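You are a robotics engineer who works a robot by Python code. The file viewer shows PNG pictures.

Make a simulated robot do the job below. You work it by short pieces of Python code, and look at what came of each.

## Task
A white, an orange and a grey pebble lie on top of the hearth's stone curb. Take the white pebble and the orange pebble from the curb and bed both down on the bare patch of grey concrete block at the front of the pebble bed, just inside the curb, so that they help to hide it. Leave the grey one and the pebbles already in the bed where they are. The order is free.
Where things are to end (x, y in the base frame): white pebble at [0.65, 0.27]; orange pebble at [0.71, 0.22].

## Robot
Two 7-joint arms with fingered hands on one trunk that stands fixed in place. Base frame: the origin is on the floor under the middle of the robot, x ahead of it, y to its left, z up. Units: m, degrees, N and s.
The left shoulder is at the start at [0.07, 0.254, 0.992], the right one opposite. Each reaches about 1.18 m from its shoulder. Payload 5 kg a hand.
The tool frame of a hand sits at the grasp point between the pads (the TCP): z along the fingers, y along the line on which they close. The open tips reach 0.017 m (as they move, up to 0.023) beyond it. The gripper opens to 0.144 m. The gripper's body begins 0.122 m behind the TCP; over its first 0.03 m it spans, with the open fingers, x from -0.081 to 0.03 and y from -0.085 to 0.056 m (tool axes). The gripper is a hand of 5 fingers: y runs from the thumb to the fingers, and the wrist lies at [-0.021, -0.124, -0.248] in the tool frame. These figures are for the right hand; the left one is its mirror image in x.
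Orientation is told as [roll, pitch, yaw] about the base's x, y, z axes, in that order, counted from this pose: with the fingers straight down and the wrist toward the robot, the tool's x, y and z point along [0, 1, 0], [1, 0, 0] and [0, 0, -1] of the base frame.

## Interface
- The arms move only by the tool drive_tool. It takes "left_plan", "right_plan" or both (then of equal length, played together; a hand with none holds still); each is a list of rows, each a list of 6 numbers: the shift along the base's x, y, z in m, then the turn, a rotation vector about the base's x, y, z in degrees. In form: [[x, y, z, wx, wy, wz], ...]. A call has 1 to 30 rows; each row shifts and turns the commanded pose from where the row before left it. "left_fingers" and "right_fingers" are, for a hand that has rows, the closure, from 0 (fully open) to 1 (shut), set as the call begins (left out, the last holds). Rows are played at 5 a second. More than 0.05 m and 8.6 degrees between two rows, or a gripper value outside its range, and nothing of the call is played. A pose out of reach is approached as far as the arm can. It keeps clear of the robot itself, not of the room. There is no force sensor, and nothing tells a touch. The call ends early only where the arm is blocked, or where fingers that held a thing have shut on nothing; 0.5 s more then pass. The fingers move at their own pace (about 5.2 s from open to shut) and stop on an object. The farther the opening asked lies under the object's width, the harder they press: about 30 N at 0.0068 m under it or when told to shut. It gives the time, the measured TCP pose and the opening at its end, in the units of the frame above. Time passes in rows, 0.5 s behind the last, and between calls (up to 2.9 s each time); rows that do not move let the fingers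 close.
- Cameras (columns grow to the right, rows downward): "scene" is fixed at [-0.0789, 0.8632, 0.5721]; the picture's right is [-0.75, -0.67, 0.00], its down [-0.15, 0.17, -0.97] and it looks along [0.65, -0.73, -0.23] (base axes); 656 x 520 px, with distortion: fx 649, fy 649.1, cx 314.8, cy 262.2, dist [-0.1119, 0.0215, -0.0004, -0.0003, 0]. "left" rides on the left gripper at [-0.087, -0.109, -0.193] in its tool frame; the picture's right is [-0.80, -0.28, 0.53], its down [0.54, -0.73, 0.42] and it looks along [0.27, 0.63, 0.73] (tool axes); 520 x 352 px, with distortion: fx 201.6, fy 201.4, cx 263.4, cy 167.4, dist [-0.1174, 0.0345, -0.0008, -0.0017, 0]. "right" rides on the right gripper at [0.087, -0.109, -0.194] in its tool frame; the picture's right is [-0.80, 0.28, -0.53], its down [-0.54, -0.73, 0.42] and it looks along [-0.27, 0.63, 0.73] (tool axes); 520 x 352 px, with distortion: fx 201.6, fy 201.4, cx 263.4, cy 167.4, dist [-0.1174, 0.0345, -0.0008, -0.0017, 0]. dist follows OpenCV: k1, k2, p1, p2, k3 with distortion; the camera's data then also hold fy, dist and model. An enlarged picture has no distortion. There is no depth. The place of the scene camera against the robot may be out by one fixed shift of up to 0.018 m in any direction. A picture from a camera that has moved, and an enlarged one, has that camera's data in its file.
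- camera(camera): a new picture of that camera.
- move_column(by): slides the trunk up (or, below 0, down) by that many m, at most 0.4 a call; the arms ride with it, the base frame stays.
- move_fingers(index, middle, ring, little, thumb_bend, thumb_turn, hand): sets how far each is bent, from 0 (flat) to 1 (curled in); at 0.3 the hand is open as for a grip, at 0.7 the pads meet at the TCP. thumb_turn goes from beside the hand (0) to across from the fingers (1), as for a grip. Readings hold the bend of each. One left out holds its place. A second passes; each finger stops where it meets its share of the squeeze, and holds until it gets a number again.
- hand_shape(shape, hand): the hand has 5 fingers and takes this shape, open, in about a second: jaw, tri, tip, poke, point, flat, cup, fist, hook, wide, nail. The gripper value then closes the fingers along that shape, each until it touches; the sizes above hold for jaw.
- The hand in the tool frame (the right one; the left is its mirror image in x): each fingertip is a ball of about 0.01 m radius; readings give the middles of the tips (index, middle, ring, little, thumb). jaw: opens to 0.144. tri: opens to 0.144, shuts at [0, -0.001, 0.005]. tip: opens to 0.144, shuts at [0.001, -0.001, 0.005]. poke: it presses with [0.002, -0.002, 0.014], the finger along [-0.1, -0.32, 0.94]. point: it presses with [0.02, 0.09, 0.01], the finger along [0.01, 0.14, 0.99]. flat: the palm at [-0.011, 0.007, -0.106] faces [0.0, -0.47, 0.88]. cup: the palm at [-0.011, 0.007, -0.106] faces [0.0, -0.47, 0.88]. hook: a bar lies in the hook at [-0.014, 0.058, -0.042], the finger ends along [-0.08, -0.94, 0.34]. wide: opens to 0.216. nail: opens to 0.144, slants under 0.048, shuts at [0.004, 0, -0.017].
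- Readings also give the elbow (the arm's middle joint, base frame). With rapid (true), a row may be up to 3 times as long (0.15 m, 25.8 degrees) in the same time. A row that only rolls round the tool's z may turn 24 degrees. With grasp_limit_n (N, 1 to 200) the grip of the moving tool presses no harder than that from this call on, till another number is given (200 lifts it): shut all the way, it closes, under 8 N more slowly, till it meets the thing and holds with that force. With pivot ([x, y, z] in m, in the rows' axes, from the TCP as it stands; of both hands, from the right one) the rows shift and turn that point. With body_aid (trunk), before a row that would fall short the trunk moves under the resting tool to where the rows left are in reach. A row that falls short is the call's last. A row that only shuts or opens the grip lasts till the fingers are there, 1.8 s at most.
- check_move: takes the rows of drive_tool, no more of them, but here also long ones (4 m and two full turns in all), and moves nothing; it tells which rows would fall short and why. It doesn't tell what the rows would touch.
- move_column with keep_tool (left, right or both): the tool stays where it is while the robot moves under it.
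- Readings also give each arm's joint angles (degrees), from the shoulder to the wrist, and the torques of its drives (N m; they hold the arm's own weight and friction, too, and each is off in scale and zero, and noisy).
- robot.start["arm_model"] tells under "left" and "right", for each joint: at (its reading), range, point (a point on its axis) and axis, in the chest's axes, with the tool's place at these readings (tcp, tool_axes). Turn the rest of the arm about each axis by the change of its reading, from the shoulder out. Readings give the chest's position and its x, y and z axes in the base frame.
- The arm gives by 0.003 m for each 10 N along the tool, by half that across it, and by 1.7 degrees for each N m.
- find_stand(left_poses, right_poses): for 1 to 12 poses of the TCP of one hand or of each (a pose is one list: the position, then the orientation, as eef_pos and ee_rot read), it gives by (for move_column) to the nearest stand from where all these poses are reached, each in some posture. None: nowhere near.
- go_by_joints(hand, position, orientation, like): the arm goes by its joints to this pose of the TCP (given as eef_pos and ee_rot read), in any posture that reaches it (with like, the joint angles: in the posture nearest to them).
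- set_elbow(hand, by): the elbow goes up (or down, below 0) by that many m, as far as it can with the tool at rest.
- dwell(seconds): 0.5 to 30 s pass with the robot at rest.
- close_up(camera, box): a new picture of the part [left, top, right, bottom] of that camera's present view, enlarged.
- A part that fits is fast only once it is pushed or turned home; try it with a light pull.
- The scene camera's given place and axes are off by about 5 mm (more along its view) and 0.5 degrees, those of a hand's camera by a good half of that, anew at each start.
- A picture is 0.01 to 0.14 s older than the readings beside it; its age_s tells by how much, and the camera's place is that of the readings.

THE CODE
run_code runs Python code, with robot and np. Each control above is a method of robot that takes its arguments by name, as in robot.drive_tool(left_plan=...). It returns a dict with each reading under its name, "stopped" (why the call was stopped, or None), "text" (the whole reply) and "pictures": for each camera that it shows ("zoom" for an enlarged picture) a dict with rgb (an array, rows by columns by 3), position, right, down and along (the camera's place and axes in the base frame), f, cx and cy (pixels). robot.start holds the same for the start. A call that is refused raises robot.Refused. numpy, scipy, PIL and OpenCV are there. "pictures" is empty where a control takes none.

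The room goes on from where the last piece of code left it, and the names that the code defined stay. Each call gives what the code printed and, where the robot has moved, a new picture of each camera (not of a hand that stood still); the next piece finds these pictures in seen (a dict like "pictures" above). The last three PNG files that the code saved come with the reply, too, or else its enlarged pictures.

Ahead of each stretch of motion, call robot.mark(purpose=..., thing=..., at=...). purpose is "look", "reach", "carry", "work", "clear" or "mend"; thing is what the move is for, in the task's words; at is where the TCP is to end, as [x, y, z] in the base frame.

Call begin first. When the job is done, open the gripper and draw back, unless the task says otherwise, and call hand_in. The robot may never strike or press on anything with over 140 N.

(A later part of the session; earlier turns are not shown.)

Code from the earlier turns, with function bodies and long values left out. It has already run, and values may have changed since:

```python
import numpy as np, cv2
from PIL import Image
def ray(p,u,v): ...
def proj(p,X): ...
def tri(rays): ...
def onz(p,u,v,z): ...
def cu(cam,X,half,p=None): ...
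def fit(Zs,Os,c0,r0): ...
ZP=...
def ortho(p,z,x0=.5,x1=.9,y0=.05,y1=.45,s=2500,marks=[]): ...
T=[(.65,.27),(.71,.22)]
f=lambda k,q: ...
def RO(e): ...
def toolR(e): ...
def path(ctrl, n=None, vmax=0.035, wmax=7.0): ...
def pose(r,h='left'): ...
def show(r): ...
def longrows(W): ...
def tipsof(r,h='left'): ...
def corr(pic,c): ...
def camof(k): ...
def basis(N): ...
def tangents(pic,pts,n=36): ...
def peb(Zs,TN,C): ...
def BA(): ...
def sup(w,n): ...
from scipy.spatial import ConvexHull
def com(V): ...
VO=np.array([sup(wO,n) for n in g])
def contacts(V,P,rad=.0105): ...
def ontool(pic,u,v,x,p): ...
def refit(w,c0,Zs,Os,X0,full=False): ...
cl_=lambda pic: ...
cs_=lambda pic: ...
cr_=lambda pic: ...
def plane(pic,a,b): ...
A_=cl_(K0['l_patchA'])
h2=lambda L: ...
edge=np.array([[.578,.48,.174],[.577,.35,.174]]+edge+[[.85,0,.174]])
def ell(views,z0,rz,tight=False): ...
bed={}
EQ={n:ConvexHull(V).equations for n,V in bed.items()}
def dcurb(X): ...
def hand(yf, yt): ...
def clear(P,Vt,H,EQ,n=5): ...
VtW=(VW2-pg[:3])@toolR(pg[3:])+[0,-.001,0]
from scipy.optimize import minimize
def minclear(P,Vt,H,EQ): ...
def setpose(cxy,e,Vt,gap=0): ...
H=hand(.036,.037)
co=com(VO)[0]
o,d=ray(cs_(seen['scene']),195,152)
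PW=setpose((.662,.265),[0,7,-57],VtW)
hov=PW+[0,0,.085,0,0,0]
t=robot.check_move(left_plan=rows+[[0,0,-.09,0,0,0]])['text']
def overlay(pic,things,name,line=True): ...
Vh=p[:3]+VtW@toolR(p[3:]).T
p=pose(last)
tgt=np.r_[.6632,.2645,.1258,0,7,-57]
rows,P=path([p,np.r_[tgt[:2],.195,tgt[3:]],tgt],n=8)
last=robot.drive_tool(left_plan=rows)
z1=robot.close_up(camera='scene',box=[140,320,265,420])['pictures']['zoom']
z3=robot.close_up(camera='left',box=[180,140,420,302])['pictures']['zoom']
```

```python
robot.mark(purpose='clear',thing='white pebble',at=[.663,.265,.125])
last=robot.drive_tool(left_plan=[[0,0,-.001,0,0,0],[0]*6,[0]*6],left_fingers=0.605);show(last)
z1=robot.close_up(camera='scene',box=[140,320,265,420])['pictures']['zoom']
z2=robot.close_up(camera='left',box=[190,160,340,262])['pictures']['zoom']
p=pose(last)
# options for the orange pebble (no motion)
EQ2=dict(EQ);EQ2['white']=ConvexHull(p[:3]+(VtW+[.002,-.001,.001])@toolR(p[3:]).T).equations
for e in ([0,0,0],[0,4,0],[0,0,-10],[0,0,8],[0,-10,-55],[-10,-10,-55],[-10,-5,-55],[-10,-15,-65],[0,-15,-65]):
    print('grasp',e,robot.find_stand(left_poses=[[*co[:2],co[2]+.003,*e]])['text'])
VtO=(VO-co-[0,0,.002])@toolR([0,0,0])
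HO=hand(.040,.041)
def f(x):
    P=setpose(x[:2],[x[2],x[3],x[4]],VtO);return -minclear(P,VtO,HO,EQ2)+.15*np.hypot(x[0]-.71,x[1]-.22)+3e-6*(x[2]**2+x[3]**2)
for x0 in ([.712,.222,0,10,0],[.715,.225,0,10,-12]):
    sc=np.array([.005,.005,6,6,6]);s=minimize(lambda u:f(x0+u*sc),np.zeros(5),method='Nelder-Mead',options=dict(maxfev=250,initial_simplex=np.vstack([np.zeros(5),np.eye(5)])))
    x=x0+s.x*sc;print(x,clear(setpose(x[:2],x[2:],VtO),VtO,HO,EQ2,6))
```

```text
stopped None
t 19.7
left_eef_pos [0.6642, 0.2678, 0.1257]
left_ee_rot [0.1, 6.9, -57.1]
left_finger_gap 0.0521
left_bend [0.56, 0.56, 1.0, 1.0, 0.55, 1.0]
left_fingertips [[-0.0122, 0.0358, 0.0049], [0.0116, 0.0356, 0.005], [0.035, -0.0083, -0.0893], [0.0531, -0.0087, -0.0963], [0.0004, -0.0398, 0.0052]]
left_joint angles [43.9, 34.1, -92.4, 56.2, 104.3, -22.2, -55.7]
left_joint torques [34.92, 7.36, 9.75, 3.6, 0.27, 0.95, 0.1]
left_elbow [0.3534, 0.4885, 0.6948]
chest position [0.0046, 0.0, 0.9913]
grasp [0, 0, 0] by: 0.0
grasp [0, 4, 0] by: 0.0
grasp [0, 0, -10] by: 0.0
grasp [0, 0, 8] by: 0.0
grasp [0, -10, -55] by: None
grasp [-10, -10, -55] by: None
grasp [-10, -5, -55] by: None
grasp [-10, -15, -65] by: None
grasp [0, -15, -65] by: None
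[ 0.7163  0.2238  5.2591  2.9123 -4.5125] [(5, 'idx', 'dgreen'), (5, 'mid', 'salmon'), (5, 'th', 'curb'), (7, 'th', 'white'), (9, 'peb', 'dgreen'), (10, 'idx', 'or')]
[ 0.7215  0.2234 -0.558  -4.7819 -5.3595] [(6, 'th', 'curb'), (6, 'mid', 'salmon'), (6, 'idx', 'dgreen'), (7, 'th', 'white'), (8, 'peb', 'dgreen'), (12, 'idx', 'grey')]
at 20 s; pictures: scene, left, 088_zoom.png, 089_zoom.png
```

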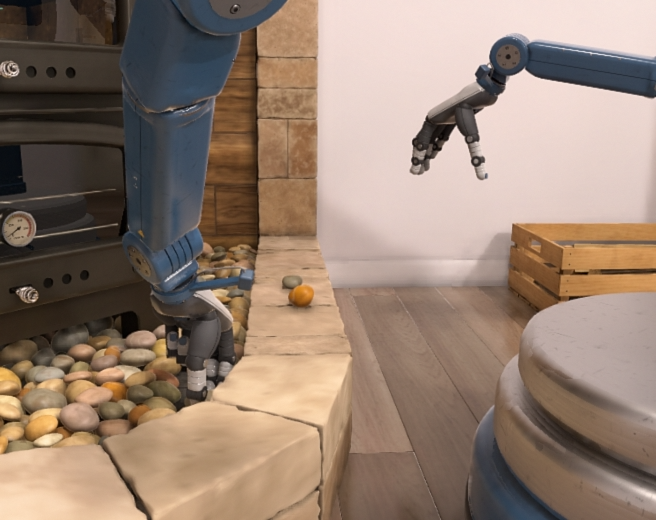

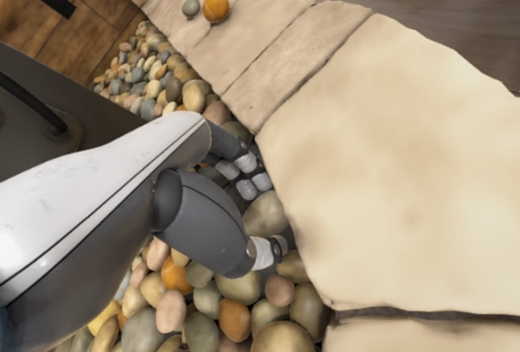

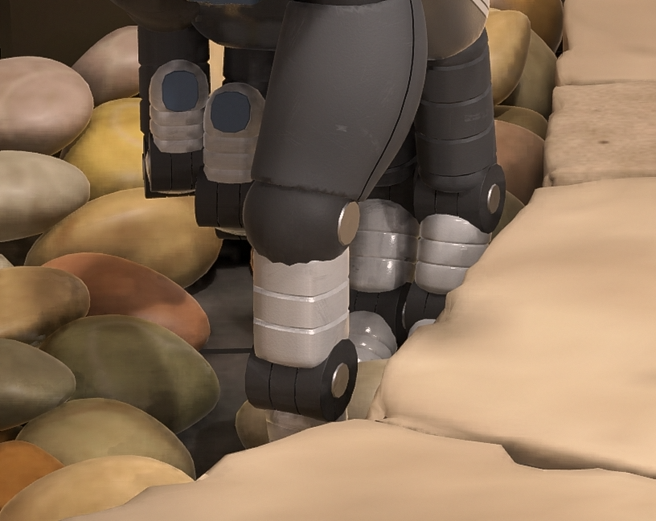

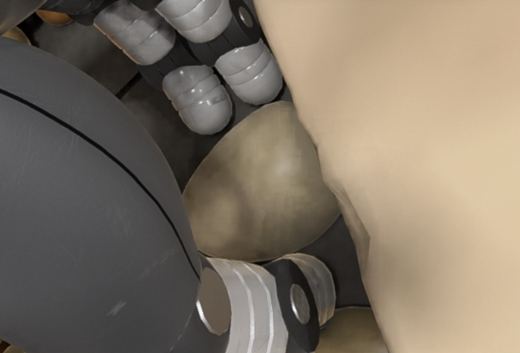

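```python
p=pose(last);up=p+[0,0,.085,0,0,0]
rows1,_=path([p,up],n=5)
hovO=np.r_[co[0]-.004,co[1]+.004,.258,0,0,2]
rows2,P=path([up,up+[0,-.02,.045,0,0,4],[.71,.04,.27,0,0,0],hovO],vmax=.03)
t=robot.check_move(left_plan=rows1+rows2+[[.004,-.004,-.06,0,0,0]])['text'];print(len(rows2),t)
assert t.startswith('every row')
robot.mark(purpose='clear',thing='white pebble',at=up[:3].round(4).tolist())
last=robot.drive_tool(left_plan=rows1);assert last['stopped'] is None
ZWp={'left':robot.close_up(camera='left',box=[220,170,360,265])['pictures']['zoom']}
robot.mark(purpose='reach',thing='orange pebble',at=[.772,-.0665,.199])
last=robot.drive_tool(left_plan=rows2,left_fingers=0.45);show(last)
P4=last['pictures']
ZWp['scene']=robot.close_up(camera='scene',box=[140,330,255,422])['pictures']['zoom']
z2=cu('left',co,60,P4['left']);z1=robot.close_up(camera='scene',box=[235,215,375,326])['pictures']['zoom']
overlay(cl_(z2),[VO],'a.png',False);overlay(cs_(z1),[VO],'b.png',False)
Image.fromarray(np.vstack([ZWp['left']['rgb'],cv2.resize(ZWp['scene']['rgb'],(520,413))])).save('c.png')
```

```text
15 every row is in reach
left fingertips at the last pose, as now bent (base frame): [[0.808, -0.079, 0.191], [0.809, -0.055, 0.191], [0.761, -0.034, 0.282], [0.759, -0.017, 0.29], [0.731, -0.07, 0.192]]
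stopped None
t 24.8
left_eef_pos [0.7657, -0.0649, 0.2558]
left_ee_rot [0.1, 0.0, 1.9]
left_finger_gap 0.0766
left_bend [0.48, 0.48, 0.95, 0.96, 0.5, 1.0]
left_fingertips [[-0.013, 0.0492, 0.005], [0.0118, 0.0488, 0.0052], [0.0352, -0.0098, -0.0794], [0.0525, -0.012, -0.0881], [-0.0003, -0.0513, 0.0035]]
left_joint angles [41.9, 7.1, -75.7, 62.7, 7.1, -58.1, 73.5]
left_joint torques [40.76, -8.22, 10.15, 10.06, -1.91, 0.43, 0.01]
left_elbow [0.3892, 0.2777, 0.6474]
chest position [0.005, -0.0019, 0.991]
Traceback (most recent call last):
  File "code25", line 15, in <module>
    z2=cu('left',co,60,P4['left']);z1=robot.close_up(camera='scene',box=[235,215,375,326])['pictures']['zoom']
                       ~~^^^^^^^^
KeyError: 'left'
at 25 s; pictures: scene, left, 102_zoom.png, 104_zoom.png
```

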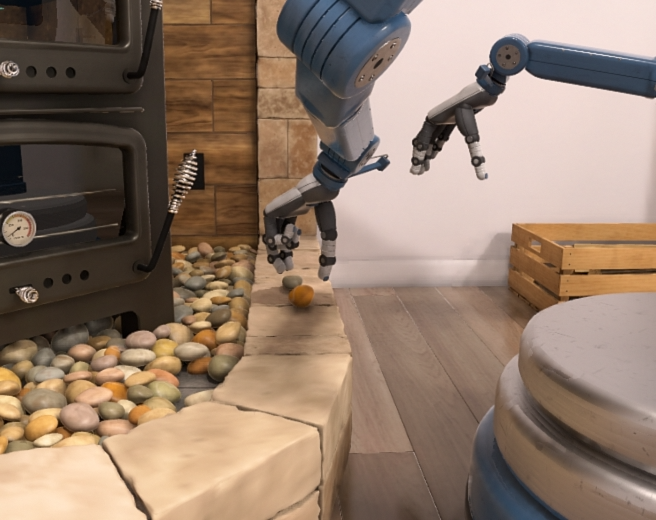

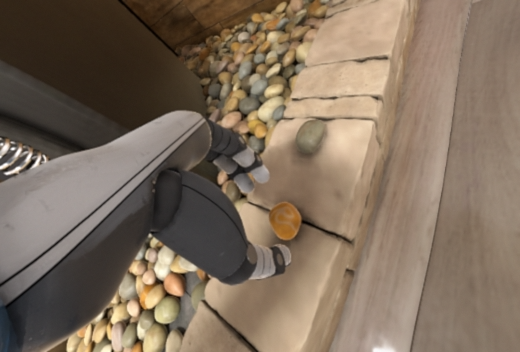

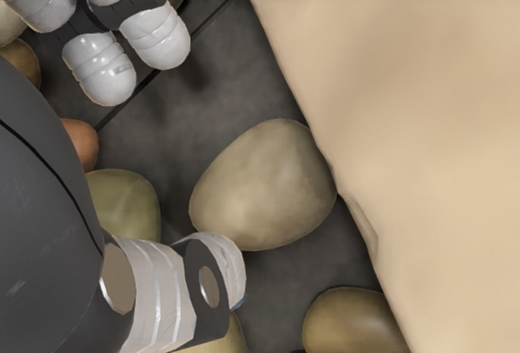

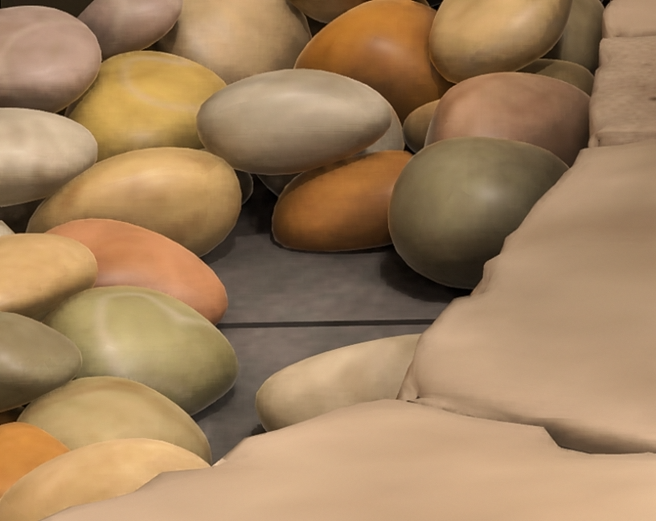

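```python
P4=dict(seen)
z2=cu('left',co,60,P4['left']);z1=robot.close_up(camera='scene',box=[235,215,375,326])['pictures']['zoom']
overlay(cl_(z2),[VO],'a.png',False);overlay(cs_(z1),[VO],'b.png',False)
wc=onz(cl_(ZWp['left']),267,188,.1225);print('white',wc)
Rw=toolR([0,3,-57]);VWp=(VtW-com(VtW)[0])@Rw.T+wc
overlay(cl_(ZWp['left']),[VWp],'c.png')
for yaw in [-8,0,5,10]:
    for z in (.197,.2):
        print(yaw,z);contacts(VO,np.r_[co[:2],z,0,0,yaw])
```

```text
white [0.6597 0.2704 0.1225]
-8 0.197
   index 0.0344 normal(tool) [-0.52  0.85 -0.01]
   middle 0.037 normal(tool) [ 0.35  0.93 -0.1 ]
   thumb -0.0372 normal(tool) [-0.11 -0.95  0.28]
-8 0.2
   index 0.034 normal(tool) [-0.55  0.83 -0.07]
   middle 0.0366 normal(tool) [ 0.28  0.94 -0.17]
   thumb -0.0376 normal(tool) [-0.1  -0.98  0.14]
0 0.197
   index 0.0358 normal(tool) [-0.49  0.87 -0.07]
   middle 0.0366 normal(tool) [ 0.33  0.94 -0.07]
   thumb -0.0366 normal(tool) [-0.08 -0.96  0.27]
0 0.2
   index 0.0352 normal(tool) [-0.44  0.88 -0.18]
   middle 0.0364 normal(tool) [ 0.37  0.92 -0.12]
   thumb -0.0372 normal(tool) [-0.16 -0.97  0.19]
5 0.197
   index 0.0364 normal(tool) [-0.43  0.9  -0.08]
   middle 0.0364 normal(tool) [0.37 0.93 0.01]
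   thumb -0.0362 normal(tool) [-0.15 -0.95  0.29]
5 0.2
   index 0.0358 normal(tool) [-0.49  0.85 -0.17]
   middle 0.0362 normal(tool) [ 0.35  0.93 -0.07]
   thumb -0.0368 normal(tool) [-0.09 -0.97  0.21]
10 0.197
   index 0.0368 normal(tool) [-0.36  0.92 -0.14]
   middle 0.036 normal(tool) [0.4  0.92 0.05]
   thumb -0.0358 normal(tool) [-0.14 -0.95  0.29]
10 0.2
   index 0.0362 normal(tool) [-0.39  0.89 -0.23]
   middle 0.036 normal(tool) [ 0.42  0.91 -0.06]
   thumb -0.0366 normal(tool) [-0.08 -0.97  0.21]
at 25 s; pictures: a.png, b.png, c.png
```

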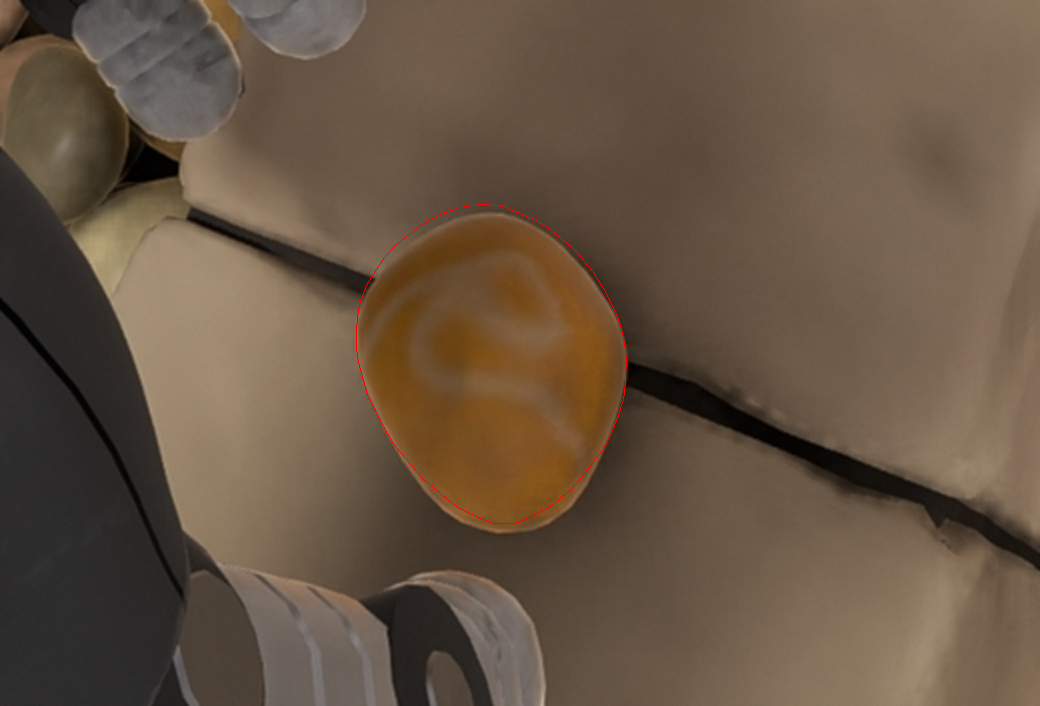

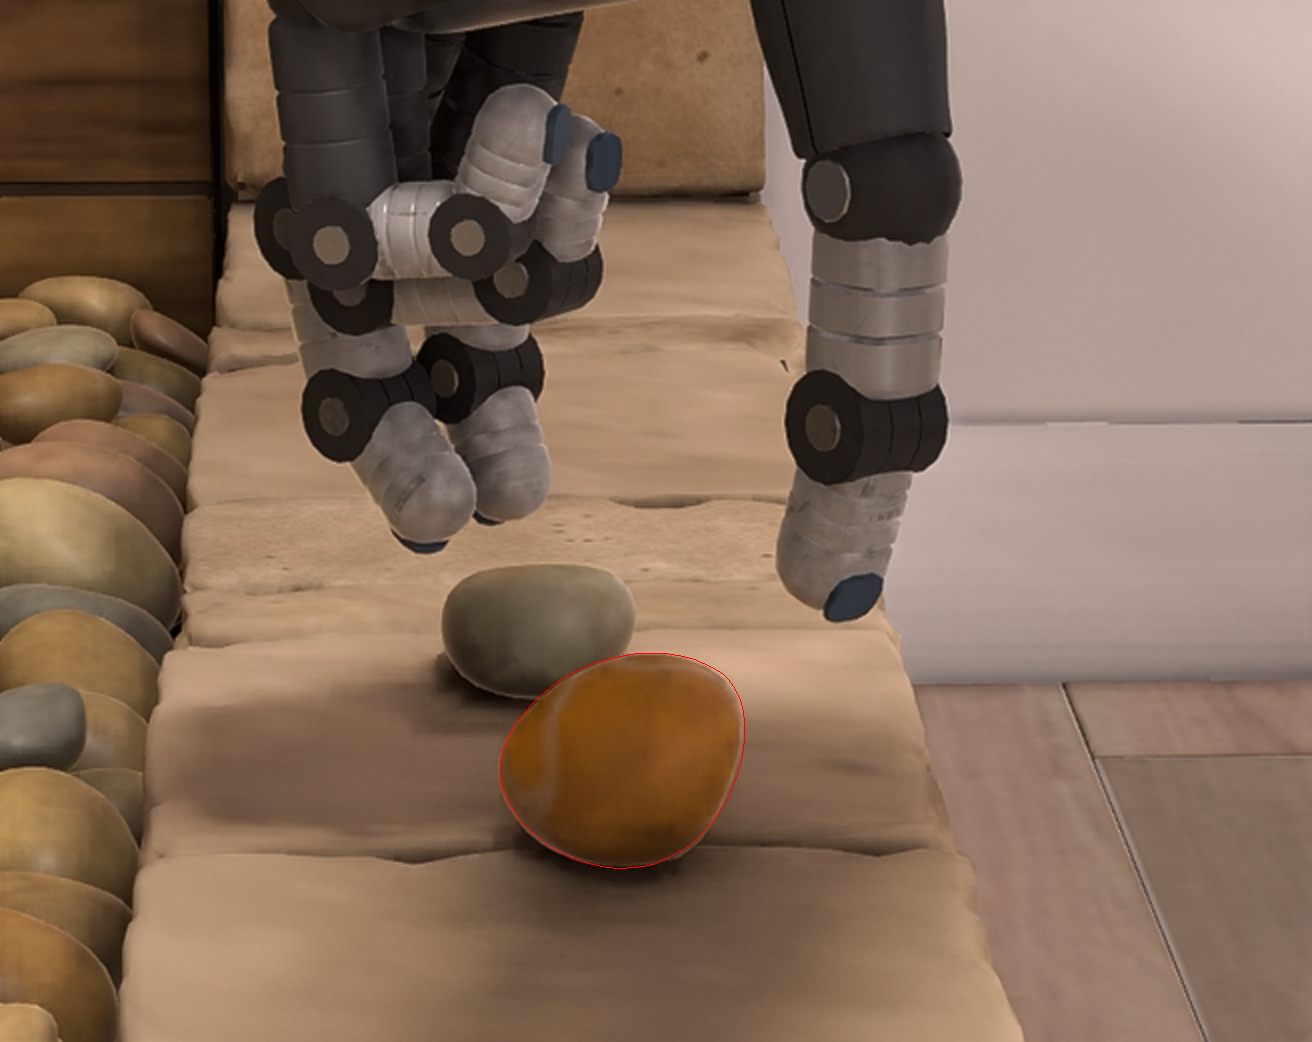

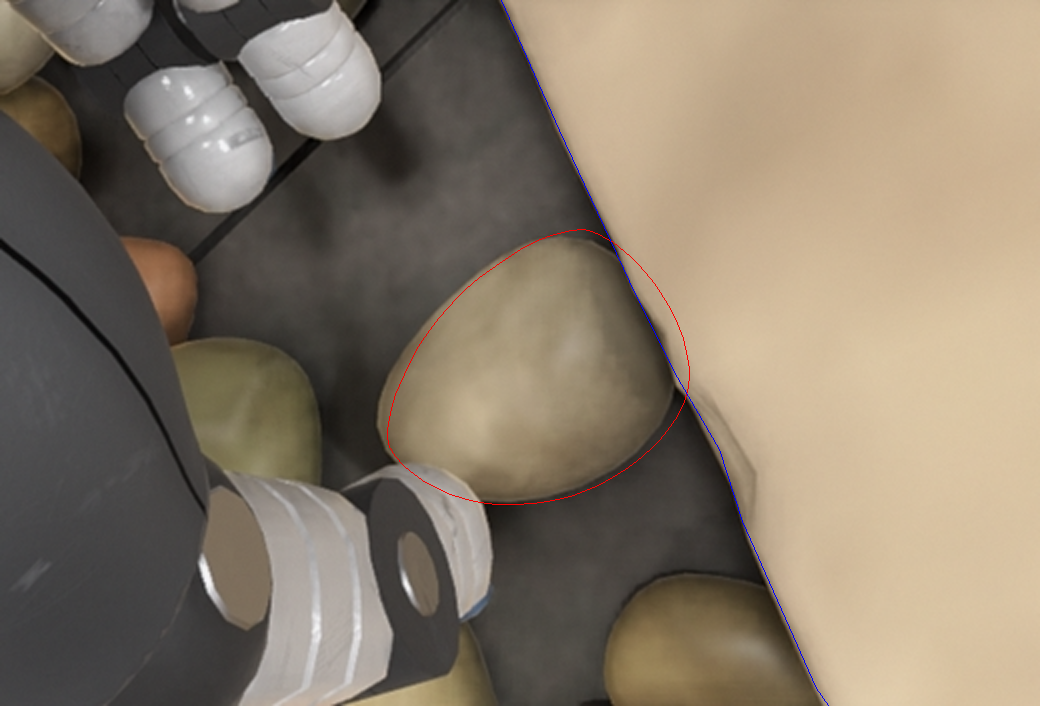

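```python
VWp=VWp+[.0025,.0005,0]
p=pose(last);tgt=np.r_[.7715,-.0665,.2,0,0,3]
rows,_=path([p,np.r_[tgt[:2],.24,tgt[3:]],tgt],n=5)
robot.mark(purpose='reach',thing='orange pebble',at=tgt[:3].tolist())
last=robot.drive_tool(left_plan=rows);show(last)
z1=robot.close_up(camera='scene',box=[240,235,360,330])['pictures']['zoom']
z2=robot.close_up(camera='left',box=[190,160,340,262])['pictures']['zoom']
```

```text
stopped None
t 26.4
left_eef_pos [0.7724, -0.0667, 0.1997]
left_ee_rot [-0.1, 0.1, 2.9]
left_finger_gap 0.0766
left_bend [0.48, 0.48, 0.95, 0.96, 0.5, 1.0]
left_fingertips [[-0.013, 0.0492, 0.005], [0.0118, 0.0488, 0.0052], [0.0352, -0.0098, -0.0794], [0.0525, -0.012, -0.0881], [-0.0003, -0.0513, 0.0035]]
left_joint angles [40.4, 2.2, -75.2, 50.2, 4.4, -50.4, 74.8]
left_joint torques [40.98, -10.33, 7.3, 9.5, -1.84, 0.5, 0.04]
left_elbow [0.3809, 0.2386, 0.6387]
chest position [0.005, -0.002, 0.991]
at 26 s; pictures: scene, left, 109_zoom.png, 110_zoom.png
```

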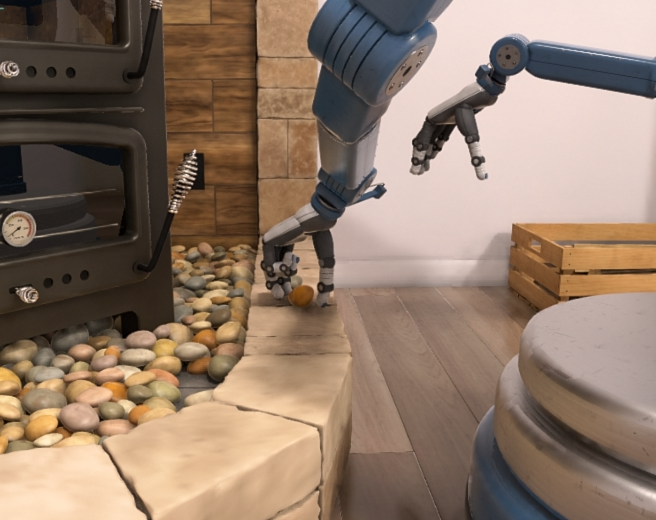

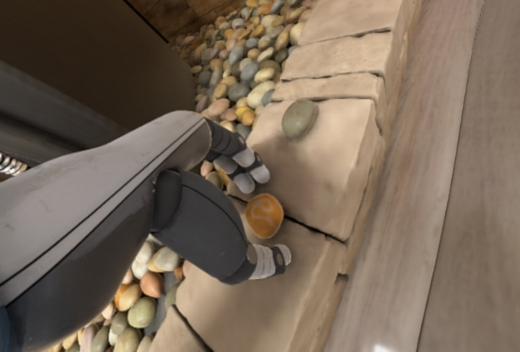

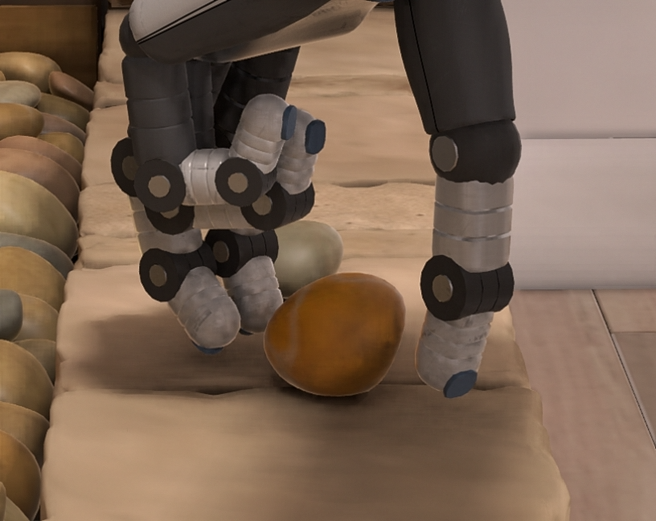

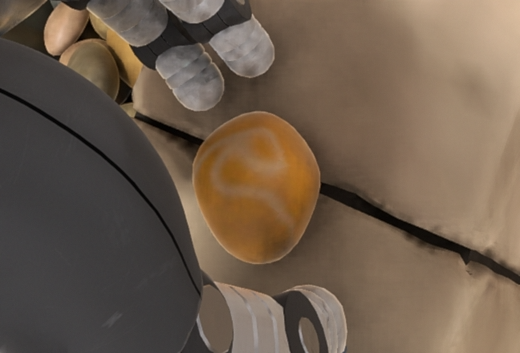

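```python
robot.mark(purpose='reach',thing='orange pebble',at=[.772,-.0667,.2])
last=robot.drive_tool(left_plan=[[0]*6],left_fingers=1.0,grasp_limit_n=15);show(last)
z1=robot.close_up(camera='scene',box=[240,235,360,330])['pictures']['zoom']
z2=robot.close_up(camera='left',box=[190,160,340,262])['pictures']['zoom']
pg=pose(last);overlay(cl_(z2),[VO],'a.png',False);overlay(cs_(z1),[VO],'b.png',False)
VtO=(VO-pg[:3])@toolR(pg[3:])+[0,-.001,0]
EQ2['white']=ConvexHull(VWp).equations
HO=hand(.039,.043)
for x0 in ([.716,.224,3,3,-3],):
    sc=np.array([.004,.004,5,5,5]);s=minimize(lambda u:f(x0+u*sc),np.zeros(5),method='Nelder-Mead',options=dict(maxfev=300,initial_simplex=np.vstack([np.zeros(5),np.eye(5)])))
    x=x0+s.x*sc;PO=setpose(x[:2],x[2:],VtO);print(x,PO,clear(PO,VtO,HO,EQ2,6))
```

```text
stopped None
t 28.7
left_eef_pos [0.7725, -0.0668, 0.1999]
left_ee_rot [-0.1, 0.0, 2.9]
left_finger_gap 0.0439
left_bend [0.6, 0.58, 0.98, 1.0, 0.56, 1.0]
left_fingertips [[-0.0117, 0.0286, 0.0056], [0.0116, 0.0321, 0.0056], [0.0352, -0.0101, -0.0857], [0.0521, -0.0096, -0.0946], [0.0001, -0.0351, 0.004]]
left_joint angles [40.4, 2.2, -75.3, 50.3, 4.2, -50.4, 74.9]
left_joint torques [40.23, -10.56, 7.7, 9.63, -1.71, 0.32, 0.14]
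left_elbow [0.3809, 0.2386, 0.6387]
chest position [0.005, -0.0021, 0.991]
[ 0.7157  0.2253  6.1711  2.8151 -5.3982] [ 0.7175  0.2245  0.1288  6.1711  2.8151 -5.3982] [(6, 'idx', 'dgreen'), (6, 'mid', 'salmon'), (6, 'th', 'curb'), (6, 'th', 'white'), (10, 'peb', 'dgreen'), (11, 'idx', 'grey')]
at 29 s; pictures: scene, left, a.png, b.png
```

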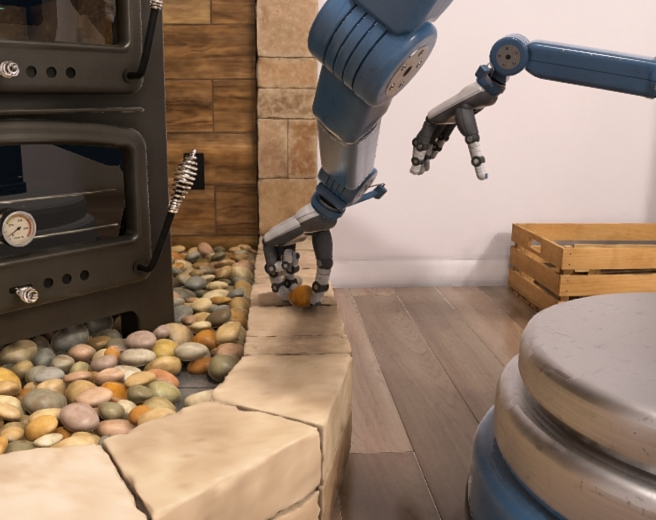

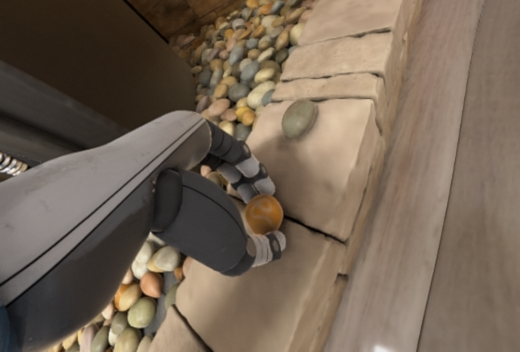

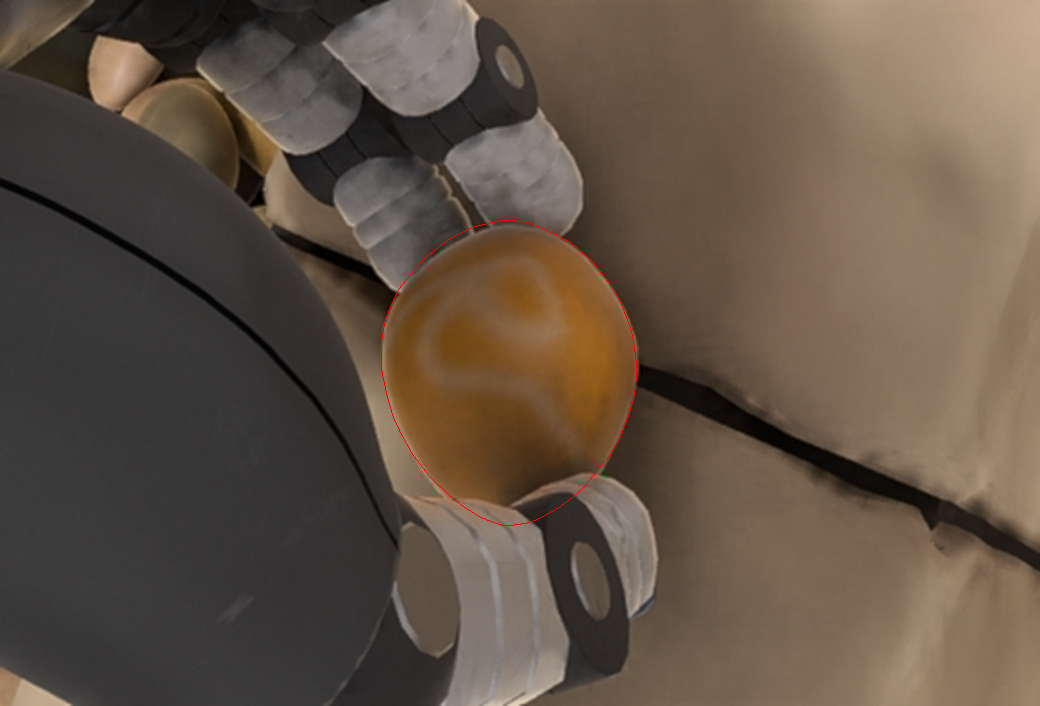

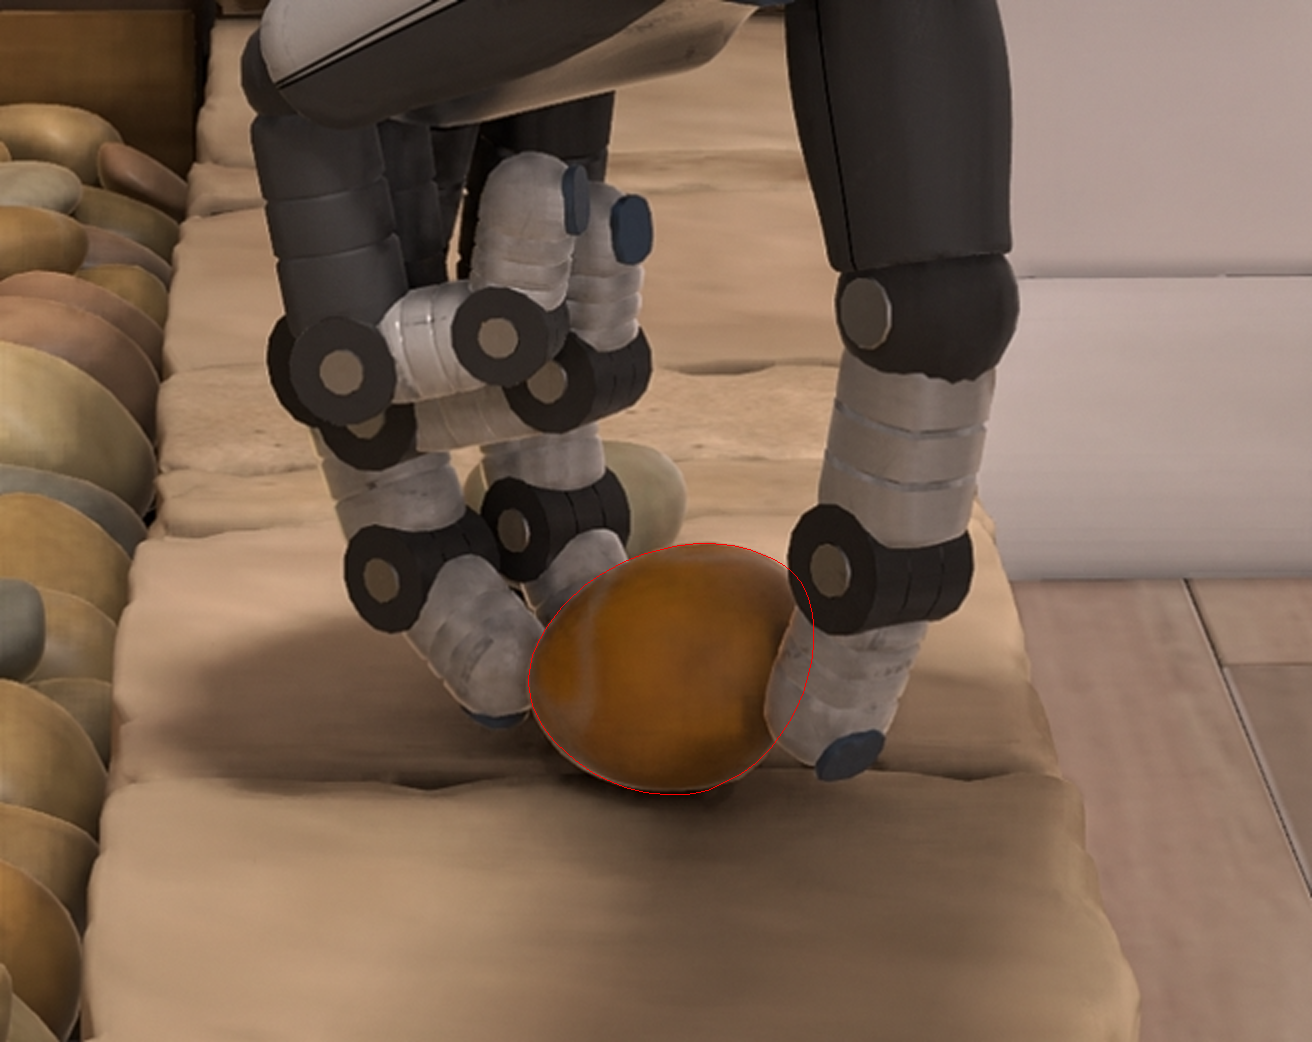

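```python
PO=np.r_[.7175,.2245,.1285,5,3,-5];hov=PO+[0,0,.075,0,0,0];p=pose(last)
print([ (dz,clear(PO+[0,0,dz,0,0,0],VtO,HO,EQ2,2)) for dz in (0,.02,.04,.06,.075)])
rows,P=path([p,p+[0,0,.05,0,0,0],[.715,.08,.25,2,1,0],hov+[0,0,.04,0,0,0],hov],vmax=.026);print(len(rows))
t=robot.check_move(left_plan=rows+[[0,0,-.08,0,0,0]])['text'];print(t)
assert t.startswith('every row')
robot.mark(purpose='carry',thing='orange pebble',at=PO[:3].round(4).tolist())
last=robot.drive_tool(left_plan=rows);show(last)
z1=robot.close_up(camera='scene',box=[115,285,285,420])['pictures']['zoom']
z3=robot.close_up(camera='left',box=[190,150,390,285])['pictures']['zoom']
p=pose(last);Vh=p[:3]+VtO@toolR(p[3:]).T
overlay(cl_(z3),[Vh,VWp,bed['dgreen']],'a.png');overlay(cs_(z1),[Vh,VWp,bed['dgreen']],'b.png')
```

```text
[(0, [(5, 'mid', 'salmon'), (6, 'idx', 'dgreen')]), (0.02, [(7, 'idx', 'dgreen'), (8, 'th', 'curb')]), (0.04, [(13, 'th', 'curb'), (19, 'idx', 'dgreen')]), (0.06, [(20, 'th', 'curb'), (33, 'peb', 'dgreen')]), (0.075, [(26, 'th', 'curb'), (44, 'peb', 'curb')])]
16
every row is in reach
left fingertips at the last pose, as now bent (base frame): [[0.744, 0.211, 0.115], [0.751, 0.235, 0.117], [0.715, 0.253, 0.213], [0.717, 0.268, 0.223], [0.683, 0.228, 0.121]]
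stopped None
t 32.4
left_eef_pos [0.7179, 0.225, 0.2021]
left_ee_rot [4.9, 3.0, -4.6]
left_finger_gap 0.042
left_bend [0.6, 0.58, 1.0, 1.0, 0.57, 1.0]
left_fingertips [[-0.0117, 0.0286, 0.0056], [0.0132, 0.0322, 0.0062], [0.0353, -0.006, -0.0933], [0.053, -0.0081, -0.0998], [-0.0008, -0.0341, 0.0042]]
left_joint angles [37.8, 34.0, -77.5, 75.8, 14.0, -45.3, 62.5]
left_joint torques [36.76, 7.2, 12.75, 8.41, -1.5, 0.64, 0.09]
left_elbow [0.3263, 0.4867, 0.6748]
chest position [0.0041, -0.0016, 0.9913]
at 32 s; pictures: scene, left, a.png, b.png
```

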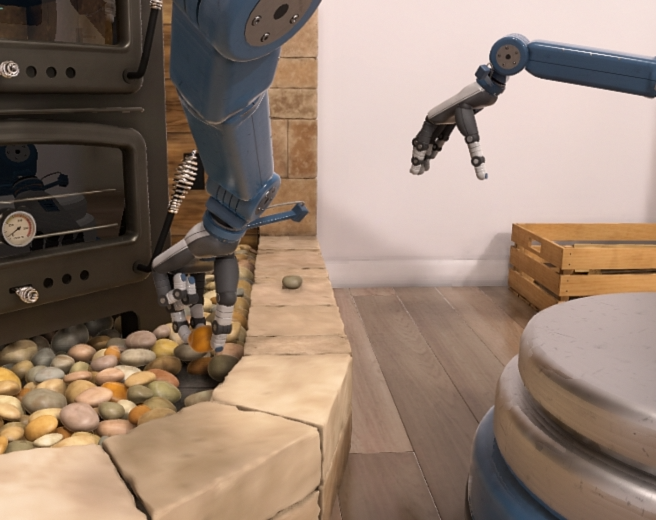

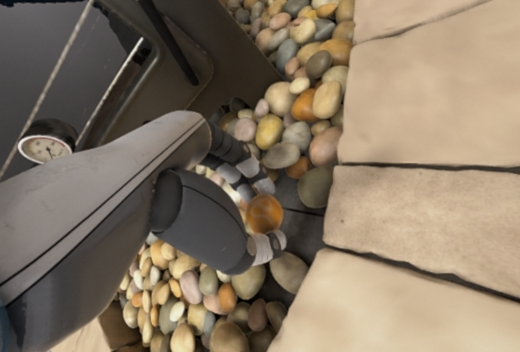

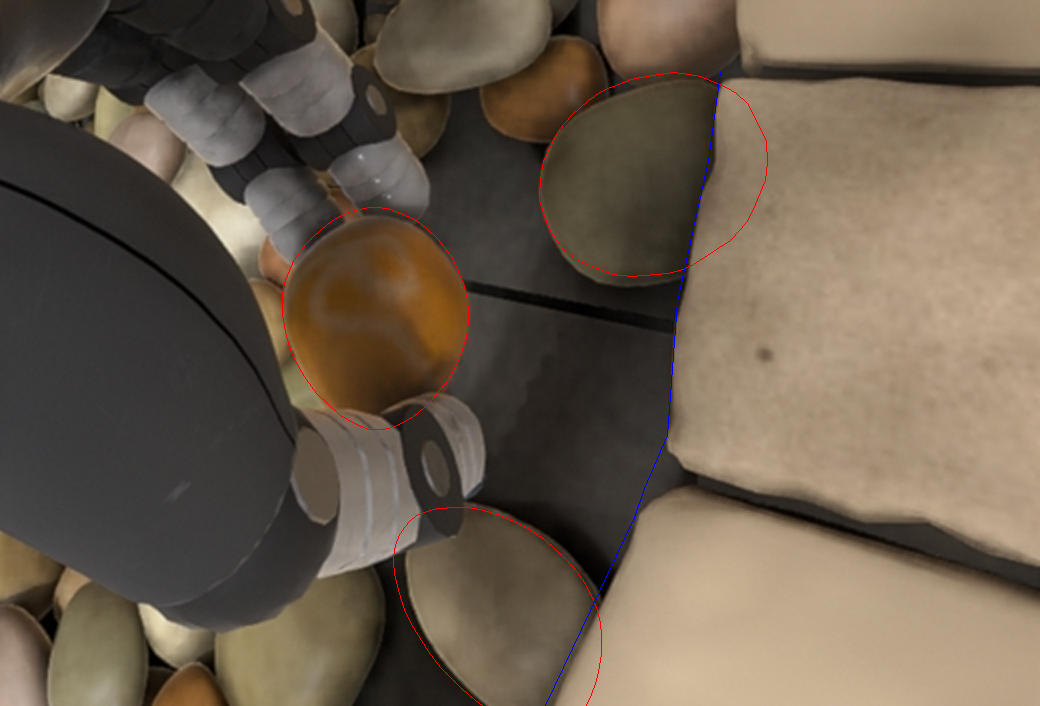

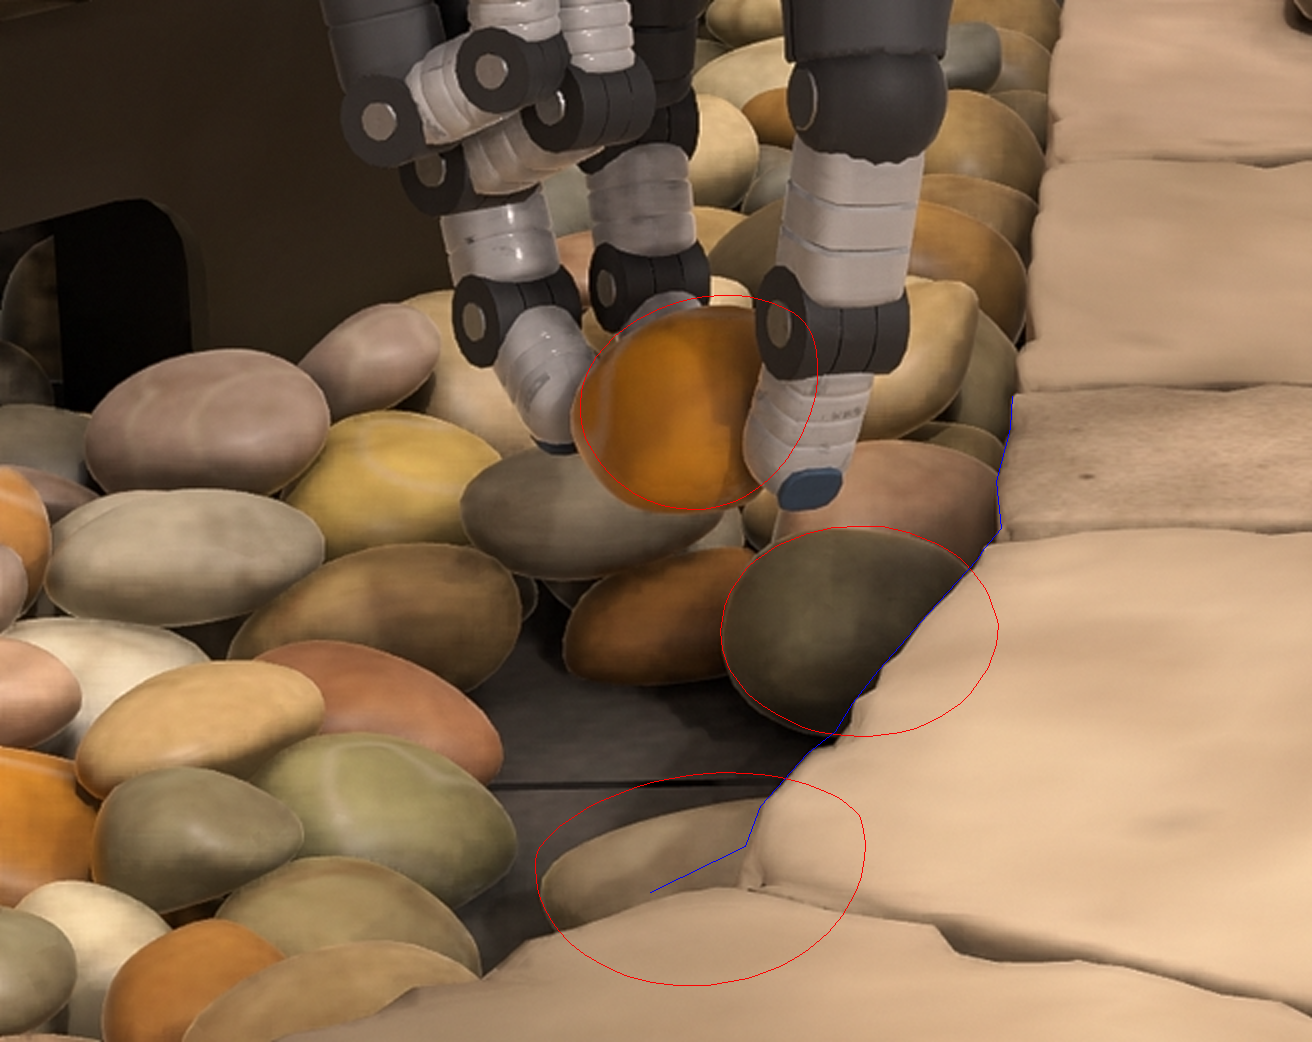

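```python
p=pose(last);tgt=np.r_[.716,.2238,.1275,5,3,-5]
rows,P=path([p,np.r_[tgt[:2],.18,tgt[3:]],tgt],n=7)
robot.mark(purpose='carry',thing='orange pebble',at=tgt[:3].tolist())
last=robot.drive_tool(left_plan=rows);show(last)
z1=robot.close_up(camera='scene',box=[140,320,265,420])['pictures']['zoom']
z2=robot.close_up(camera='left',box=[190,160,340,262])['pictures']['zoom']
print(clear(pose(last),VtO,HO,EQ2))
```

```text
stopped None
t 35.0
left_eef_pos [0.7165, 0.2241, 0.1305]
left_ee_rot [5.1, 3.0, -5.1]
left_finger_gap 0.042
left_bend [0.6, 0.58, 1.0, 1.0, 0.57, 1.0]
left_fingertips [[-0.0117, 0.0286, 0.0056], [0.0132, 0.0322, 0.0062], [0.0353, -0.006, -0.0933], [0.053, -0.0081, -0.0998], [-0.0004, -0.0334, 0.0045]]
left_joint angles [35.5, 27.9, -78.0, 62.4, 10.7, -36.8, 63.4]
left_joint torques [37.14, 5.77, 10.61, 5.95, -1.32, 0.42, 0.02]
left_elbow [0.3256, 0.4452, 0.6494]
chest position [0.004, -0.0017, 0.9911]
[(5, 'idx', 'dgreen'), (5, 'th', 'curb'), (7, 'mid', 'salmon'), (7, 'th', 'white'), (10, 'peb', 'dgreen')]
at 35 s; pictures: scene, left, 122_zoom.png, 123_zoom.png
```

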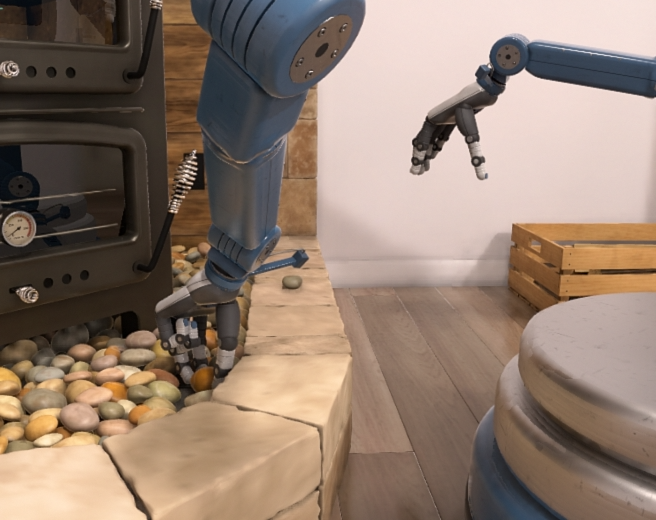

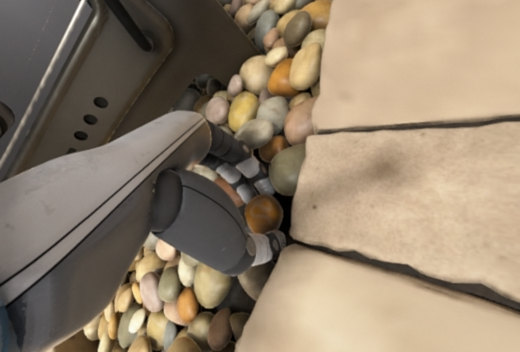

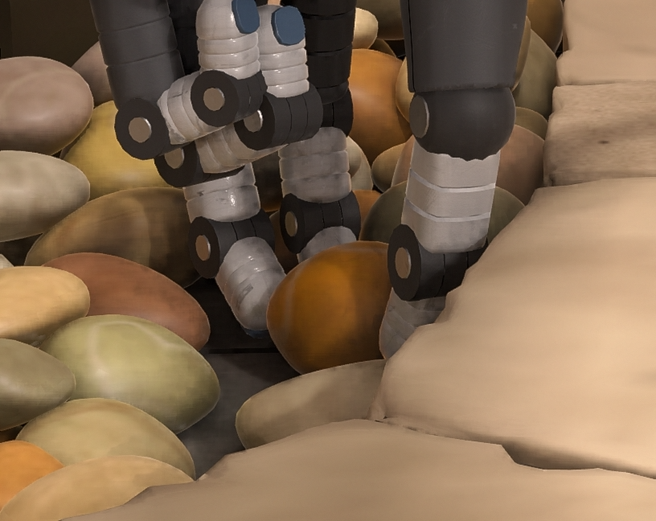

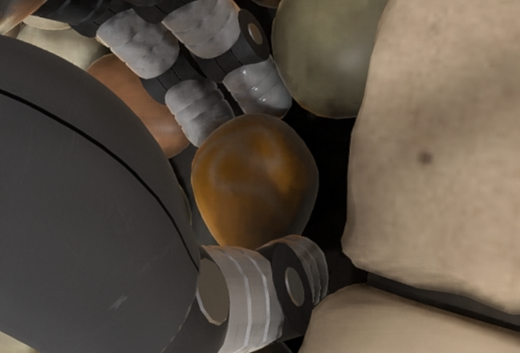

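```python
robot.mark(purpose='carry',thing='orange pebble',at=[.7165,.2241,.1275])
last=robot.drive_tool(left_plan=[[0,0,-.0025,0,0,0]]);print(pose(last),last['left_joint torques'])
robot.mark(purpose='clear',thing='orange pebble',at=[.7165,.2241,.1275])
last=robot.drive_tool(left_plan=[[0]*6],left_fingers=0.56);show(last)
z1=robot.close_up(camera='scene',box=[140,320,265,420])['pictures']['zoom']
z2=robot.close_up(camera='left',box=[190,160,340,262])['pictures']['zoom']
```

```text
[ 0.7175  0.2242  0.1288  5.      3.     -5.    ] [34.19, 5.75, 10.0, 5.63, -0.88, 0.39, 0.02]
stopped None
t 37.2
left_eef_pos [0.7162, 0.224, 0.1261]
left_ee_rot [5.1, 2.9, -5.1]
left_finger_gap 0.0634
left_bend [0.52, 0.52, 0.95, 0.97, 0.53, 1.0]
left_fingertips [[-0.0131, 0.0413, 0.0061], [0.0118, 0.0422, 0.0069], [0.0349, -0.0109, -0.0785], [0.0518, -0.0119, -0.0888], [-0.0004, -0.043, 0.0041]]
left_joint angles [35.4, 27.6, -77.9, 61.7, 10.5, -36.4, 63.4]
left_joint torques [36.46, 5.91, 9.82, 6.71, -1.29, 0.46, 0.2]
left_elbow [0.3251, 0.4409, 0.6437]
chest position [0.0036, -0.0006, 0.9912]
at 37 s; pictures: scene, left, 127_zoom.png, 128_zoom.png
```

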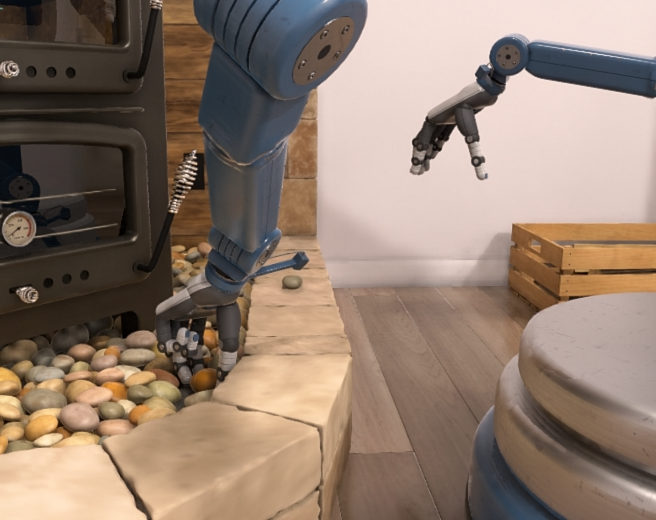

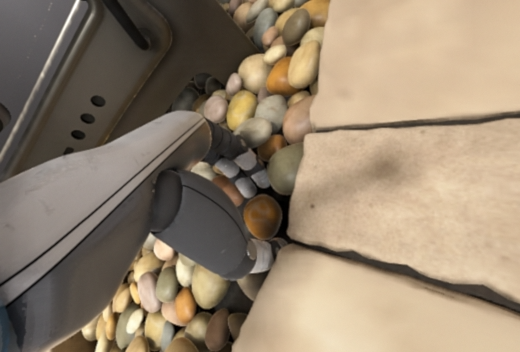

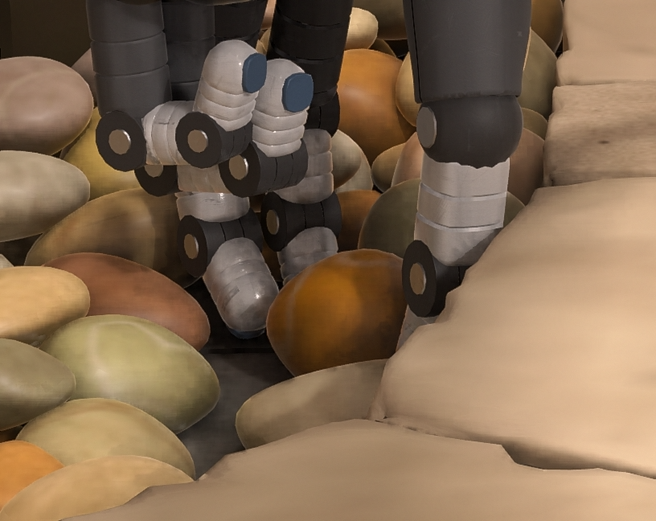

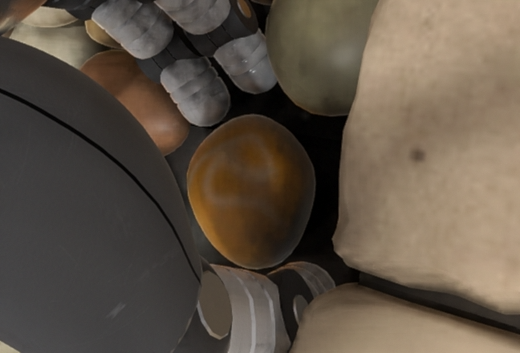

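```python
p=pose(last);up=p+[-.001,0,.095,0,0,0];end=np.r_[.57,.30,.37,0,0,-5]
rows1,_=path([p,up],n=6);rows2,_=path([up,up+[-.02,.01,.09,0,0,0],end],vmax=.028)
t=robot.check_move(left_plan=rows1+rows2)['text'];assert t.startswith('every row')
robot.mark(purpose='clear',thing='orange pebble',at=end[:3].tolist())
last=robot.drive_tool(left_plan=rows1);assert last['stopped'] is None
zu=robot.close_up(camera='left',box=[200,170,380,310])['pictures']['zoom']
last=robot.drive_tool(left_plan=rows2,left_fingers=0.0);show(last)
PF={k:robot.camera(camera=k)['pictures'][k] for k in ('left','scene')}
zl=cu('left',[.69,.25,.12],60,PF['left']);zs_=robot.close_up(camera='scene',box=[130,335,260,435])['pictures']['zoom']
Image.fromarray(ortho(cl_(zl),.121,x0=.58,x1=.82,y0=.12,y1=.38,s=3200,marks=T)).save('a.png')
Image.fromarray(np.hstack([ZP['scene']['rgb'],zs_['rgb']])).save('b.png')
Image.fromarray(zu['rgb']).save('c.png')
```

```text
stopped None
t 41.6
left_eef_pos [0.5704, 0.2995, 0.3697]
left_ee_rot [0.4, -0.1, -5.0]
left_finger_gap 0.1363
left_bend [0.3, 0.3, 0.95, 0.96, 0.34, 0.97]
left_fingertips [[-0.0129, 0.0812, 0.0063], [0.0114, 0.0821, 0.0058], [0.0349, -0.0109, -0.0785], [0.0511, -0.0116, -0.0876], [0.0005, -0.0823, 0.0035]]
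left_joint angles [32.5, 62.5, -74.6, 116.6, 11.8, -52.2, 71.9]
left_joint torques [25.49, 17.1, 13.78, 8.0, -1.76, 0.46, 0.04]
left_elbow [0.2106, 0.6552, 0.7919]
chest position [0.0038, -0.0005, 0.9914]
at 43 s; pictures: scene, left, a.png, b.png, c.png
```

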